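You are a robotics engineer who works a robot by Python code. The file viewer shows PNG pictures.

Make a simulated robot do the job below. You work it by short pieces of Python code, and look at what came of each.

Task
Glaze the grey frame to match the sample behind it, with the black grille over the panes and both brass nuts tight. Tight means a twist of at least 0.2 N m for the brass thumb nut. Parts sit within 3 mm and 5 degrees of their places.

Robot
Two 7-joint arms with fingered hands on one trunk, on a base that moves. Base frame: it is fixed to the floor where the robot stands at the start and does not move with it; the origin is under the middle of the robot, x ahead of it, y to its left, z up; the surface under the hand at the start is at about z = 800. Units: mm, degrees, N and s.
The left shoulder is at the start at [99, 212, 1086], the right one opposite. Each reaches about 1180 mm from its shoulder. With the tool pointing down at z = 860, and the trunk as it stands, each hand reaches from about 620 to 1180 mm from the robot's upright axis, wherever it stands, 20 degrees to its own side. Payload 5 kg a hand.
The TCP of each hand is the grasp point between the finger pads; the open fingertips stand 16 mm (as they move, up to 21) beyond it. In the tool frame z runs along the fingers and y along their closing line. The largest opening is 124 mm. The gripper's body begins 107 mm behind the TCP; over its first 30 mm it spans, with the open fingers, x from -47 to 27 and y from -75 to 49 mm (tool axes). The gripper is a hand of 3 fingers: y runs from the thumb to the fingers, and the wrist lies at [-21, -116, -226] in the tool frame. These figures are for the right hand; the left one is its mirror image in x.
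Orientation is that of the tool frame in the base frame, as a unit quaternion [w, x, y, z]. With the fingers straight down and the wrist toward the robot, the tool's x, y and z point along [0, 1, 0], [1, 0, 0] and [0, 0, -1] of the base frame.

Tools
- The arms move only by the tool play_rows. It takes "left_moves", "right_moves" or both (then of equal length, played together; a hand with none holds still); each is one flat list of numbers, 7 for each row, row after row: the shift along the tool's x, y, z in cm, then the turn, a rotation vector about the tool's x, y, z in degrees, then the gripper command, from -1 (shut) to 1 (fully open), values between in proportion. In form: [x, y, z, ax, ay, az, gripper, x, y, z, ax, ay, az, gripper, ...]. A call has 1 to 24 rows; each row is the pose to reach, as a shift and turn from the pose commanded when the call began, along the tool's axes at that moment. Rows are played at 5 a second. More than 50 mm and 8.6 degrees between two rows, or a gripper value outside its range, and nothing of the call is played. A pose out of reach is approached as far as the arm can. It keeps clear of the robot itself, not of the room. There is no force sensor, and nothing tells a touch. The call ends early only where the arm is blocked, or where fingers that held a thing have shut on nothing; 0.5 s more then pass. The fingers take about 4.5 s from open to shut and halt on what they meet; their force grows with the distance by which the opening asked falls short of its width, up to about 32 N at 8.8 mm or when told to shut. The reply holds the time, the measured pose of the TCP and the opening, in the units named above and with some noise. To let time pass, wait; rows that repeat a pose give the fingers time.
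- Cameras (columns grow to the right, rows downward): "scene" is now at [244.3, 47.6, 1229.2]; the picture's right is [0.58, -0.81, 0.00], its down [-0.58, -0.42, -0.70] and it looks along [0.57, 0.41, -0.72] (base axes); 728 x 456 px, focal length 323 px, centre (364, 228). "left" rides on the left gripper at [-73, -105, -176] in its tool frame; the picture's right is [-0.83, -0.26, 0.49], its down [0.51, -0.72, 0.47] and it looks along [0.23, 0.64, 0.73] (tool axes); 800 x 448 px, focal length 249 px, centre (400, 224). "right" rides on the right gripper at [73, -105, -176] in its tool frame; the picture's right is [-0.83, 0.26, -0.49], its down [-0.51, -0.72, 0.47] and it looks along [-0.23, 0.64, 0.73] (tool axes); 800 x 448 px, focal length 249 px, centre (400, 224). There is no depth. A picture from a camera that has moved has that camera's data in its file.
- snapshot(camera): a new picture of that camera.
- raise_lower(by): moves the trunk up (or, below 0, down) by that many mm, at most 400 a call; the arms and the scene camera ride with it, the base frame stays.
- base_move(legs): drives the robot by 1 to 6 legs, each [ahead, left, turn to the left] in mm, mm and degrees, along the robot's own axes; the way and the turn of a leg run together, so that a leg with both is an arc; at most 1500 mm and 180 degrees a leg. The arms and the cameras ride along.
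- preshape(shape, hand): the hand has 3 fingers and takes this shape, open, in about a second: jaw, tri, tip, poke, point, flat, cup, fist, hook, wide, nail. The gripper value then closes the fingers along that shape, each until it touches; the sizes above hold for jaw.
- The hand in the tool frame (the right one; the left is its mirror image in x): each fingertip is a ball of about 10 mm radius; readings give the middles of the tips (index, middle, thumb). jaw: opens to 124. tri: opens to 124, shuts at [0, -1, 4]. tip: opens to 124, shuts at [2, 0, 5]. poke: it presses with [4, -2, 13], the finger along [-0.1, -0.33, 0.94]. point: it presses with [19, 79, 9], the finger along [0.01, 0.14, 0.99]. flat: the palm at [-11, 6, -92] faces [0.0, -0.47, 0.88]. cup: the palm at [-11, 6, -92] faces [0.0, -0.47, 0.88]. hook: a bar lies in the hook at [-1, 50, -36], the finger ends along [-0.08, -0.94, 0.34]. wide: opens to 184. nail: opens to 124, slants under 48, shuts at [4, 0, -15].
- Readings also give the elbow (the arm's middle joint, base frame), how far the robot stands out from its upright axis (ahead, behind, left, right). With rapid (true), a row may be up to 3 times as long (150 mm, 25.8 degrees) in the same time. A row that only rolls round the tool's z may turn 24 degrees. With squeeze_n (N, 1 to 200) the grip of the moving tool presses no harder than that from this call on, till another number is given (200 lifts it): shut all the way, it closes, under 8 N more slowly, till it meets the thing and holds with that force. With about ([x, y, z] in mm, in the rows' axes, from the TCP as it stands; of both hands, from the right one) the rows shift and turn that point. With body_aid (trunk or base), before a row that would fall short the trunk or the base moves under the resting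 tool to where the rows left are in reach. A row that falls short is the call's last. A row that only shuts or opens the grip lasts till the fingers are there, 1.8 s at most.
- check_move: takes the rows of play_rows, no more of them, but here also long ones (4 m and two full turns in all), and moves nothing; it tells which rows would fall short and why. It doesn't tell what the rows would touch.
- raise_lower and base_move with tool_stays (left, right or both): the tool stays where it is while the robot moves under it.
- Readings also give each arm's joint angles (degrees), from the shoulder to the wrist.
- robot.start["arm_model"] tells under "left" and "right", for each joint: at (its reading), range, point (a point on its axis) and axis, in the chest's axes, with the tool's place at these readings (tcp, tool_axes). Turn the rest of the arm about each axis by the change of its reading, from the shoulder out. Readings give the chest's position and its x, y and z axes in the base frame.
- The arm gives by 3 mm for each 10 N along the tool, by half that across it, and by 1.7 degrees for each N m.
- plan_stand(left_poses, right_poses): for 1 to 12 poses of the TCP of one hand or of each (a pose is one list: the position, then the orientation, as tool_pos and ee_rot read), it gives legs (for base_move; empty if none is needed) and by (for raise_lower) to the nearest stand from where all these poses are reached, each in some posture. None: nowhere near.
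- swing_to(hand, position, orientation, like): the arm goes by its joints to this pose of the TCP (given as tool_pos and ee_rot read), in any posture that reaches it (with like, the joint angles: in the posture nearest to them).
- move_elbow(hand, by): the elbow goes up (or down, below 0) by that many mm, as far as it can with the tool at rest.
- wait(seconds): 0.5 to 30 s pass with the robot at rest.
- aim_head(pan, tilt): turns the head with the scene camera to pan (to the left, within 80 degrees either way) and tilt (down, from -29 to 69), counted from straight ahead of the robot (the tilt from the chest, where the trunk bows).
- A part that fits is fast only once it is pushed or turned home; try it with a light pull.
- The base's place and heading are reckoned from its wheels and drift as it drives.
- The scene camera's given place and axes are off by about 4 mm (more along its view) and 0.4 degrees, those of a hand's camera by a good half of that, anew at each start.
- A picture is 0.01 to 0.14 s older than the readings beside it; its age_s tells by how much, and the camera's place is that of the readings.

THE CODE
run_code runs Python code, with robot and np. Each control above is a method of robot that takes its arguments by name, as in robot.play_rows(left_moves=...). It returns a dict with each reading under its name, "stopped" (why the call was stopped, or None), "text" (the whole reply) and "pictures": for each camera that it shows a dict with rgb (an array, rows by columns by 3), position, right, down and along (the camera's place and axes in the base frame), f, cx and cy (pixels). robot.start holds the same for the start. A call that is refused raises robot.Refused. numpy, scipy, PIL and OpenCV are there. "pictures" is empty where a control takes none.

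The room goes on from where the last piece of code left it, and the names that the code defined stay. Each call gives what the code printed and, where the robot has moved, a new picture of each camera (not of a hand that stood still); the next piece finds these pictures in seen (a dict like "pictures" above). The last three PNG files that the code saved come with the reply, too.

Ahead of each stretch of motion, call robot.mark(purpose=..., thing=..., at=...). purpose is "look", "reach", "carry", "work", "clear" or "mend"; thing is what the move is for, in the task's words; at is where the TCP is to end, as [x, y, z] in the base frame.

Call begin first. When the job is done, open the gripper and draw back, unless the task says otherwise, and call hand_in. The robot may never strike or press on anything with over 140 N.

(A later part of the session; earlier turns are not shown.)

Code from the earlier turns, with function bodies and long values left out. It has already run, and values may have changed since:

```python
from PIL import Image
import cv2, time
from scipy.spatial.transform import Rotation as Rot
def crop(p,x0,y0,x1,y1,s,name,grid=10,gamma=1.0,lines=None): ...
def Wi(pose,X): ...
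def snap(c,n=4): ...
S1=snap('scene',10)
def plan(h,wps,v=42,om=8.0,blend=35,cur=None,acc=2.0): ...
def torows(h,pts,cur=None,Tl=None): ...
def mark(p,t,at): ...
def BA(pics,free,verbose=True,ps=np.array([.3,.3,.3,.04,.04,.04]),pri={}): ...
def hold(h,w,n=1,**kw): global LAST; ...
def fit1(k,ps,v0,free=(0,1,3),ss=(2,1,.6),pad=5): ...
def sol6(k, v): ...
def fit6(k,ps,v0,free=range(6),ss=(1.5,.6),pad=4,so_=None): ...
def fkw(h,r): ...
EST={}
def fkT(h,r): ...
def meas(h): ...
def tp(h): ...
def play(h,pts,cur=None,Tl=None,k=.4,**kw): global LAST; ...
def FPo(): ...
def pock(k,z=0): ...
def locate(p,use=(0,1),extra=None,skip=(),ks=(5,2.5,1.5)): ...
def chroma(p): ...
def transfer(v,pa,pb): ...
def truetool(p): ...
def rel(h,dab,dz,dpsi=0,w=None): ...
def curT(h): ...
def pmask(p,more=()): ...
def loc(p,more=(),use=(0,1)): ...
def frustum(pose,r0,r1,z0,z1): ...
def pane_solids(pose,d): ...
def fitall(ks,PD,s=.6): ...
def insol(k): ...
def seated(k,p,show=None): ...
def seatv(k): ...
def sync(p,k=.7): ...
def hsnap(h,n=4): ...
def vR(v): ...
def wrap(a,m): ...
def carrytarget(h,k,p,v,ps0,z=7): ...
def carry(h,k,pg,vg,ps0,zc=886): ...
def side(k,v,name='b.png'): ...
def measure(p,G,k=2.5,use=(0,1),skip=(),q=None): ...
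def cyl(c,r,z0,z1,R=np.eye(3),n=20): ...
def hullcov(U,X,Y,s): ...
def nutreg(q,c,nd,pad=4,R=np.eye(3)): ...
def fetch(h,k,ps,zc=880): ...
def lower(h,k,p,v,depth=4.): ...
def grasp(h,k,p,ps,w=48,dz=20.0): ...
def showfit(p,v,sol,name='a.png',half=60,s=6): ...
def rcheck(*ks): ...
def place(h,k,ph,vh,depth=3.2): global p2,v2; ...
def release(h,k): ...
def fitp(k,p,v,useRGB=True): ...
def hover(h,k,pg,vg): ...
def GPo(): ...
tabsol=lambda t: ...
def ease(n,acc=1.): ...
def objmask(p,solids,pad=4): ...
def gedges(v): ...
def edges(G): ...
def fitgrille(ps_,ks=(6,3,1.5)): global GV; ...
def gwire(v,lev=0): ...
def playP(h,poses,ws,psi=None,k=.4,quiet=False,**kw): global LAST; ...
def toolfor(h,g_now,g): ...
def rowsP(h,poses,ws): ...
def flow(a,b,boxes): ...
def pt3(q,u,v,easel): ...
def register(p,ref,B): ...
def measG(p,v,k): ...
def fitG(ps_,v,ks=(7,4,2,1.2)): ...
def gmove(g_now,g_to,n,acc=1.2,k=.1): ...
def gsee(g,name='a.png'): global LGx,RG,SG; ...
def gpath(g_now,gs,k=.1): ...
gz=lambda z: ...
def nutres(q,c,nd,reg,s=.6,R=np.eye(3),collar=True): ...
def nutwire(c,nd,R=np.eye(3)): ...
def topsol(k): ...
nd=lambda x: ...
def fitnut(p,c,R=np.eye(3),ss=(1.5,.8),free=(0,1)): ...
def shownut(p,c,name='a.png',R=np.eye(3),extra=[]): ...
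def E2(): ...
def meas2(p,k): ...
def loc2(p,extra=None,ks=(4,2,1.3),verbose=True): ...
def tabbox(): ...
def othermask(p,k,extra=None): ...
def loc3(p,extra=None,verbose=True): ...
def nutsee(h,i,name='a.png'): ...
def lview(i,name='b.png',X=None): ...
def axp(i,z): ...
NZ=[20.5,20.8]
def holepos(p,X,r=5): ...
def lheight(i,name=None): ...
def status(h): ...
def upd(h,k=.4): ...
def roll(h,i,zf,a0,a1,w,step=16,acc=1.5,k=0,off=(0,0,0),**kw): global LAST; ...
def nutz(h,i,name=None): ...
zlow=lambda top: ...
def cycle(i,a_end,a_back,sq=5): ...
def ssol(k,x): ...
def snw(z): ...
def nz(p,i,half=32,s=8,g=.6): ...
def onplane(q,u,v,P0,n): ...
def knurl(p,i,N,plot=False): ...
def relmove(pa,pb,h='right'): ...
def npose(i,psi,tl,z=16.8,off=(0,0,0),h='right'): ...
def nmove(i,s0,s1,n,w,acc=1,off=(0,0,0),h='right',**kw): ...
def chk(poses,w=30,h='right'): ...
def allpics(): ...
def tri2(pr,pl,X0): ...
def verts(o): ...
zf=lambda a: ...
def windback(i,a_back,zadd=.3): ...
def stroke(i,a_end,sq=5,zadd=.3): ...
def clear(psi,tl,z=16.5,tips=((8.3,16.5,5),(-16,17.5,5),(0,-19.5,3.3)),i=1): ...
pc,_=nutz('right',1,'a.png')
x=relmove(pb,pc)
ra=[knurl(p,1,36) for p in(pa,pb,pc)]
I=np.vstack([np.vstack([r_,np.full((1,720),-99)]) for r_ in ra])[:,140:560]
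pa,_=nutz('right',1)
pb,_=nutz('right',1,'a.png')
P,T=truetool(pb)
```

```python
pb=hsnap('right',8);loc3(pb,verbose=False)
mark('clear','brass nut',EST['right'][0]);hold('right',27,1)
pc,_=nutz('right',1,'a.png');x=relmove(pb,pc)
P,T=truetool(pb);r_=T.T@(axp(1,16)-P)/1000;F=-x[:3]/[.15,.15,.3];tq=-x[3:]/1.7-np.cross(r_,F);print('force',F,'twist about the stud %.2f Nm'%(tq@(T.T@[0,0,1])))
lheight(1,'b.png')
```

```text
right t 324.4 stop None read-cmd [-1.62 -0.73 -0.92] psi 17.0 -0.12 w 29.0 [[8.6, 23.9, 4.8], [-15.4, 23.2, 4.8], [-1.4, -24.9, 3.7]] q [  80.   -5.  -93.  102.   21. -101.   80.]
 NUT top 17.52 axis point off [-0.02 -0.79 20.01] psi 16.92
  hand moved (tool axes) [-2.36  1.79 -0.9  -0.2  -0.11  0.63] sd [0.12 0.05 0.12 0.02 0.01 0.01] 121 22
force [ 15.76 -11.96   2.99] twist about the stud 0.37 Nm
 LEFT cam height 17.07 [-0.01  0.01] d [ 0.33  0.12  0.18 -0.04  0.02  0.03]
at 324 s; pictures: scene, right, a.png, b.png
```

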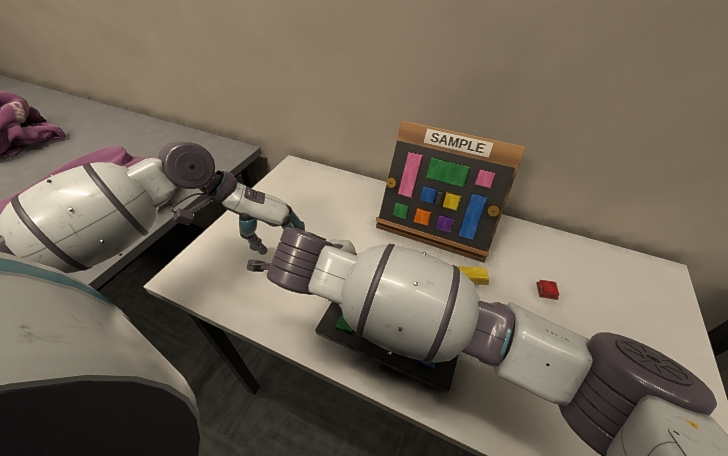

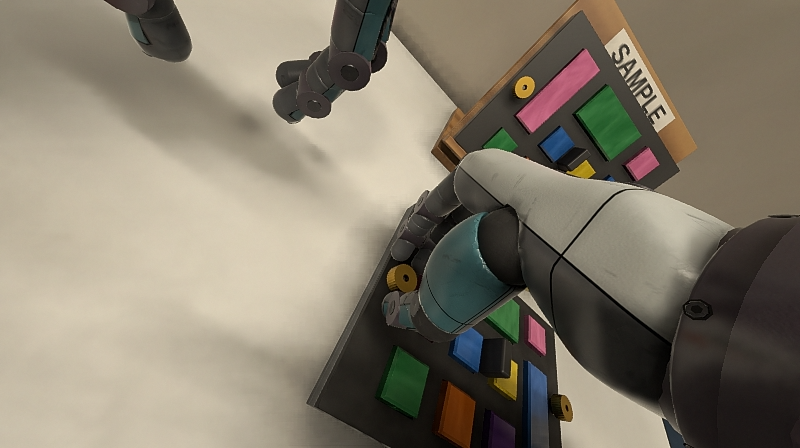

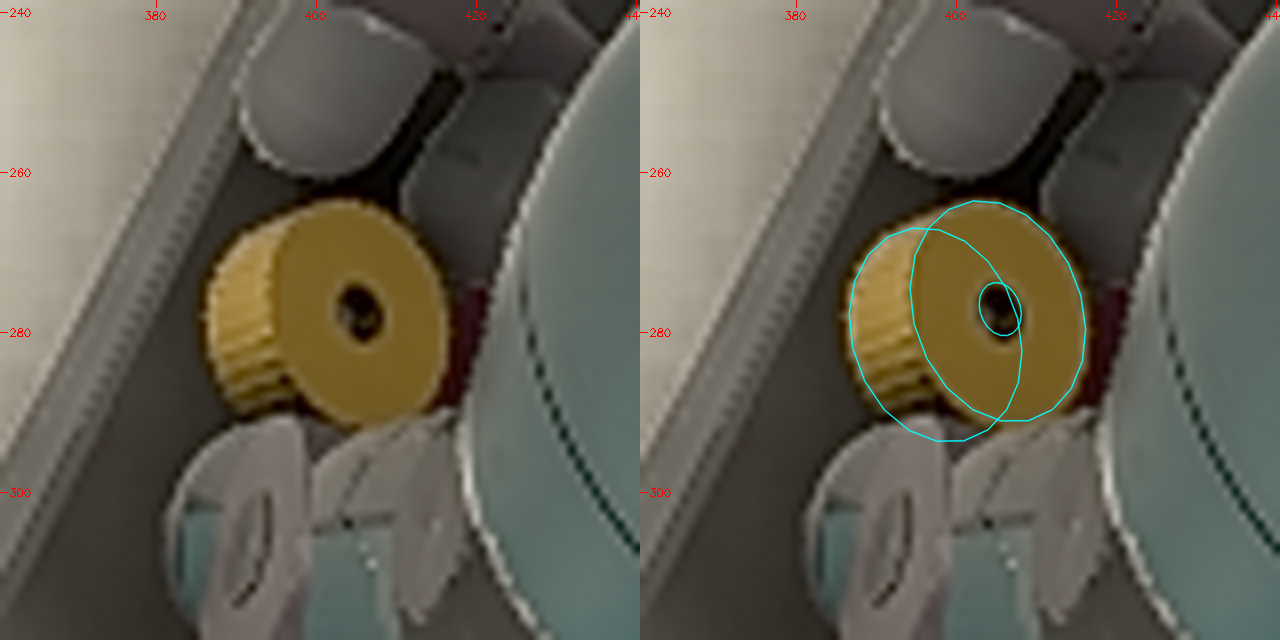

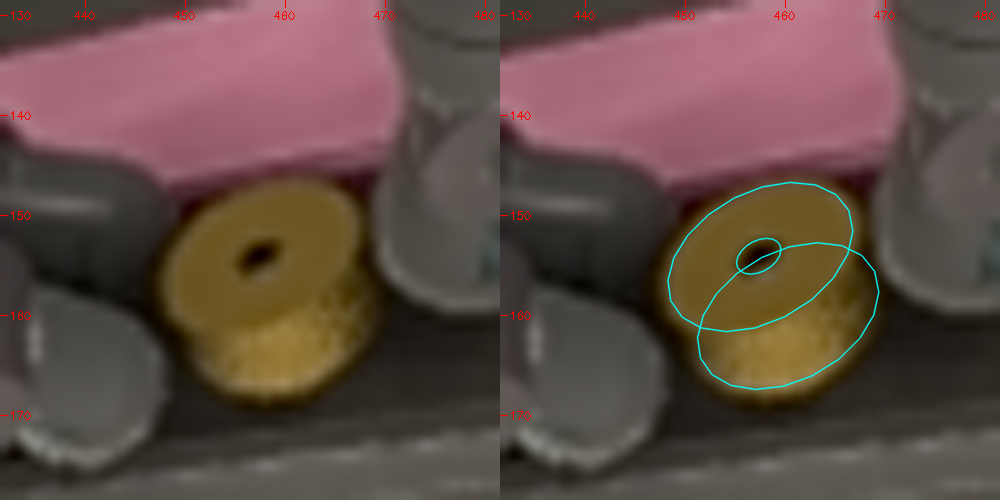

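```python
P0=EST['right'][0]
pts=plan('right',[(P0[0],P0[1]+3,P0[2]+60,17,36,18),(520,-110,960,50,70)],blend=25)
txt=robot.check_move(right_moves=torows('right',pts))['text'];print(len(pts),txt[:200]);assert 'every row' in txt
mark('clear','brass nut',pts[-1]);play('right',pts)
SF=snap('scene',8);RF=hsnap('right',8);LF=hsnap('left',8)
crop(SF,300,105,580,400,4,'a.png',grid=0,gamma=.75)
crop(LF,140,0,580,200,3,'b.png',grid=0,gamma=.75)
Image.fromarray(np.hstack([crop(p,300,105,580,400,2,None,grid=0,gamma=.75) for p in(S1,SF)])).save('c.png')
```

```text
16 every row is in reach
right fingertips at the last pose, as now bent (base frame): [[527.0, -86.0, 955.0], [545.0, -102.0, 955.0], [503.0, -129.0, 957.0]]
 meas-cmd [ 0.14  0.3  -0.47] [-0.19 -0.12 -0.1 ]
right t 328.1 stop None read-cmd [-1.05  1.08 -0.81] psi 50.0 -0.13 w 68.9 [[8.6, 44.9, 4.9], [-15.9, 43.5, 4.9], [-0.5, -46.1, 3.2]] q [ 88.  62. -81. 135.  58. -56.  27.]
at 328 s; pictures: scene, right, a.png, b.png, c.png
```

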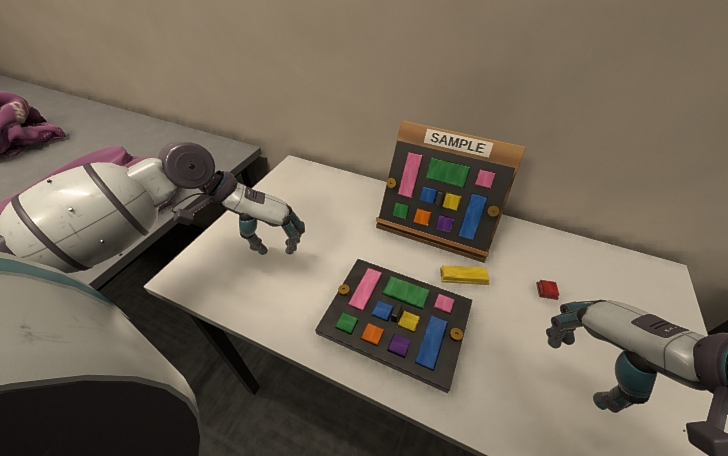

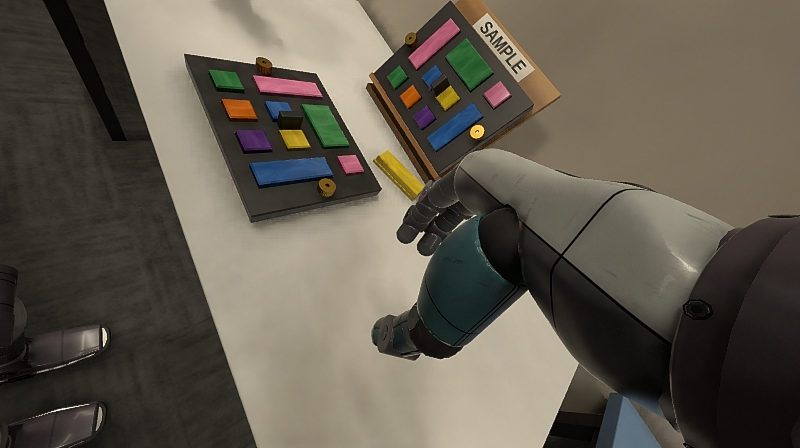

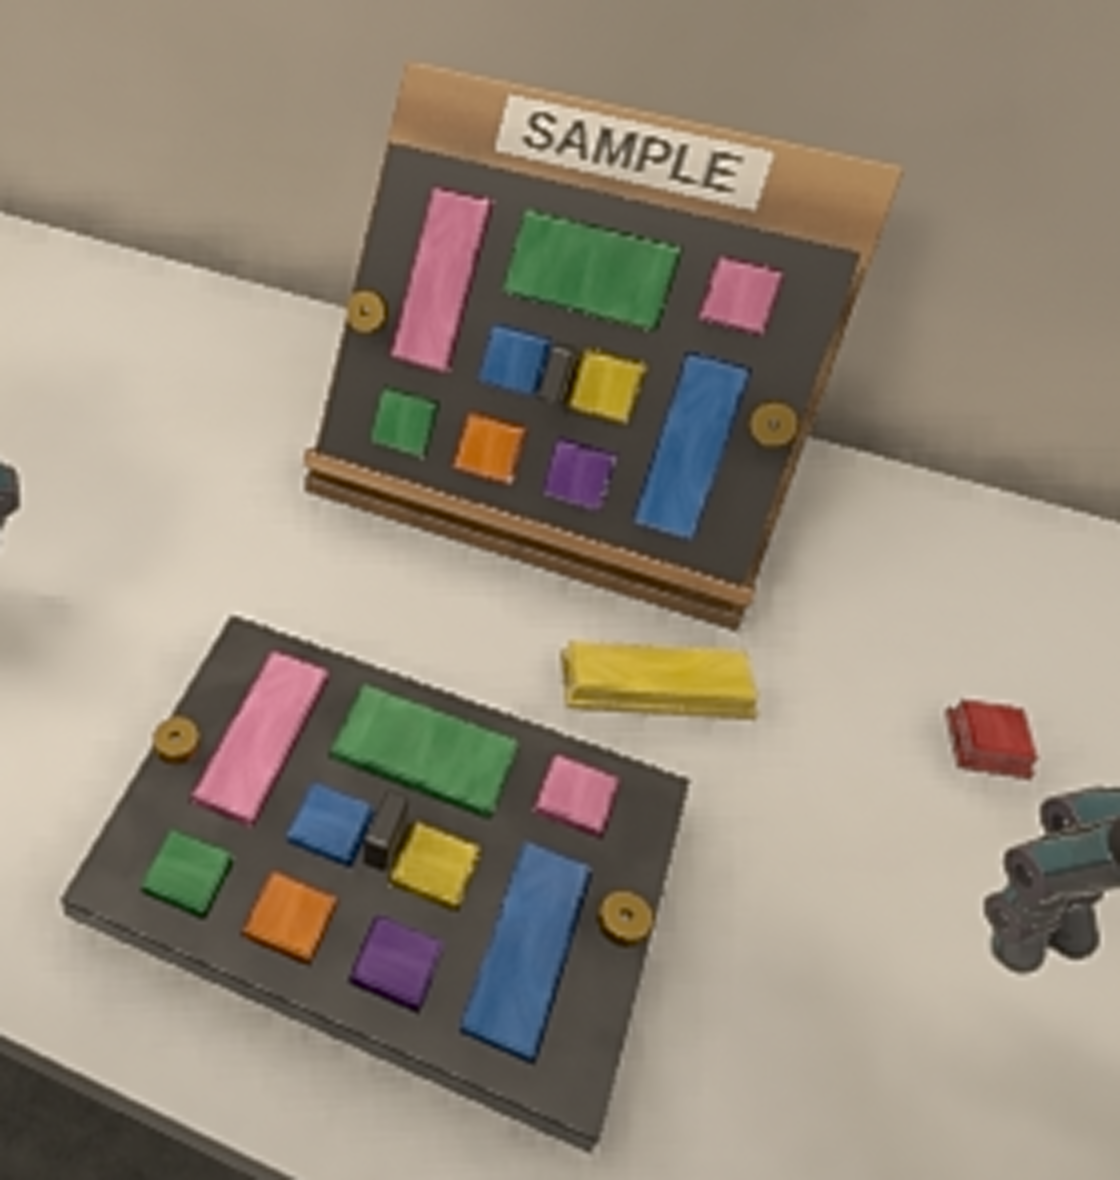

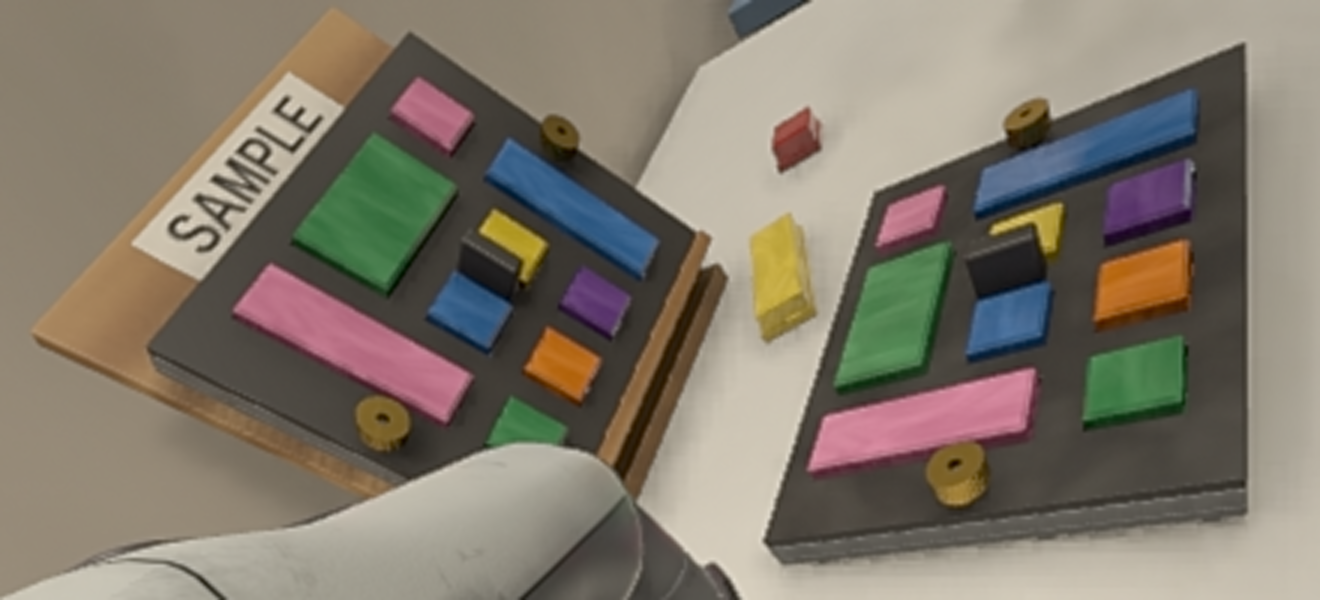

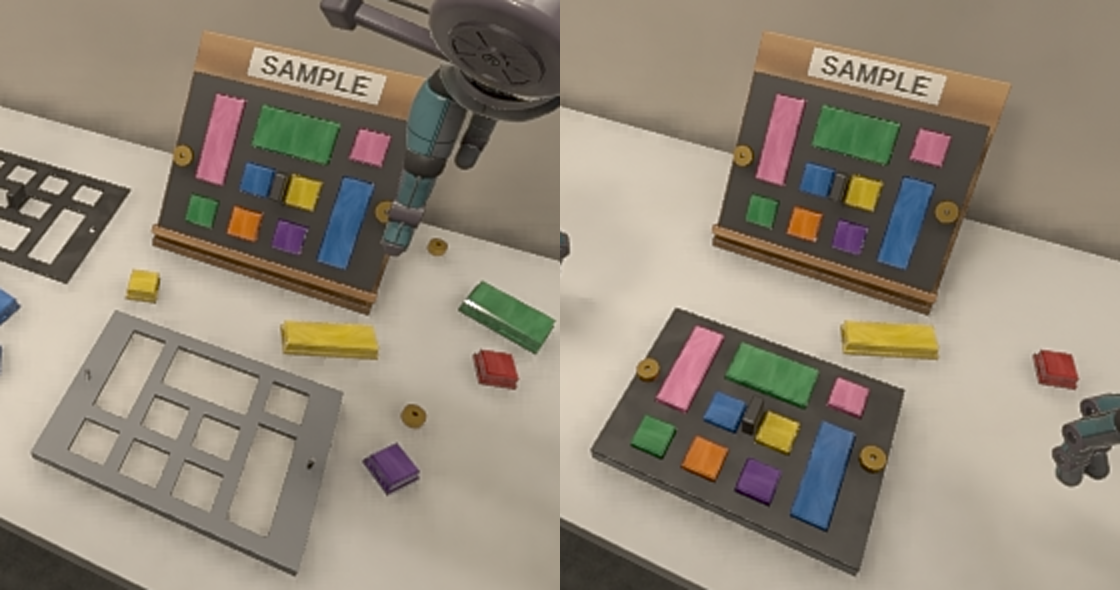

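```python
lheight(0);lheight(1);loc3(RF)
crop(RF,175,45,395,230,5,'a.png',grid=0,gamma=.7)
```

```text
LEFT cam height 16.87 [ 0.01 -0.  ] d [ 0.23 -0.12  0.33 -0.07  0.02  0.01]
 LEFT cam height 17.15 [-0.01  0.  ] d [ 0.23 -0.12  0.33 -0.07  0.02  0.01]
 located3 right [40 40 40 34] 9 [[-0.0, 0.0], [-0.1, -0.2], [0.6, 0.7], [-0.0, 0.1], [0.0, 0.1], [0.0, 0.0], [-0.0, -0.0], [-0.7, -0.4], [0.1, -0.1]] [ 0.3   0.61  0.15 -0.05  0.01  0.02]
at 328 s; pictures: a.png
```

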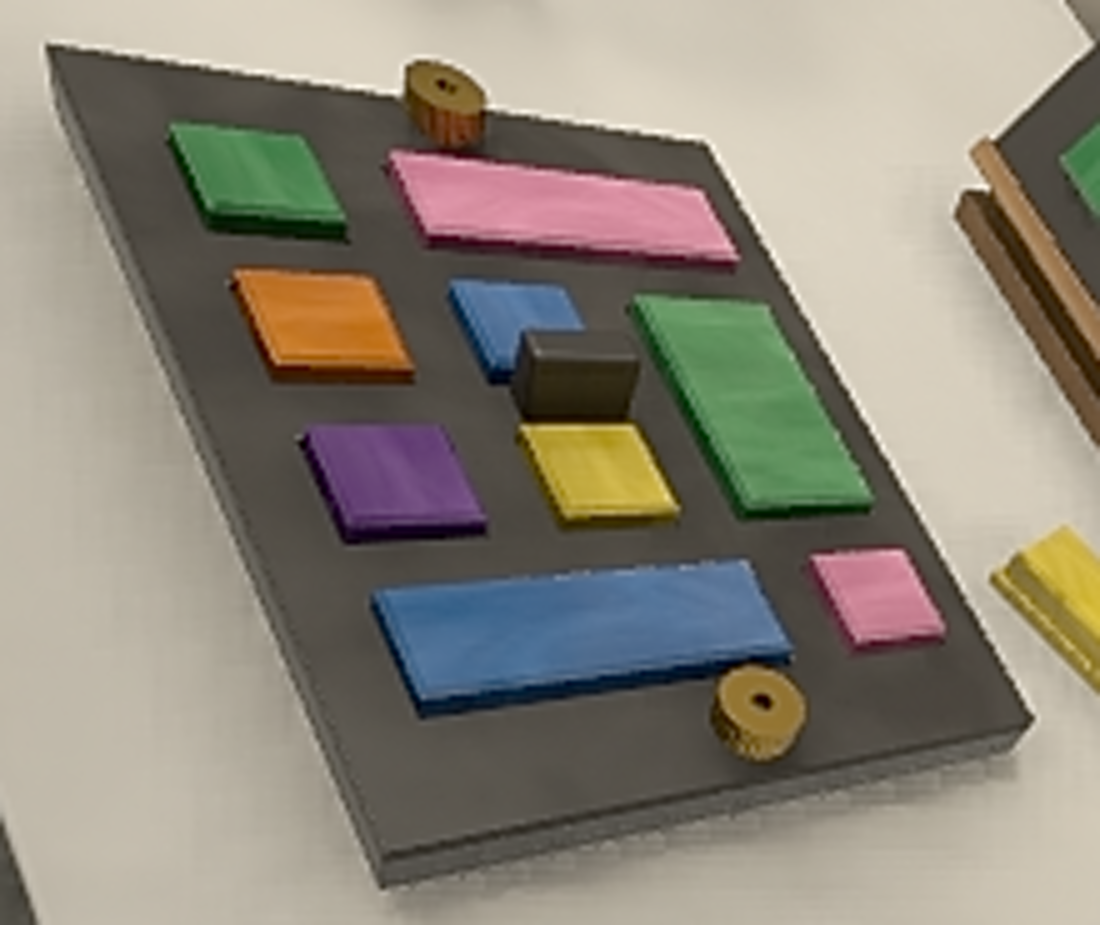

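Request:
hand_in()

```text
Handed in.
```

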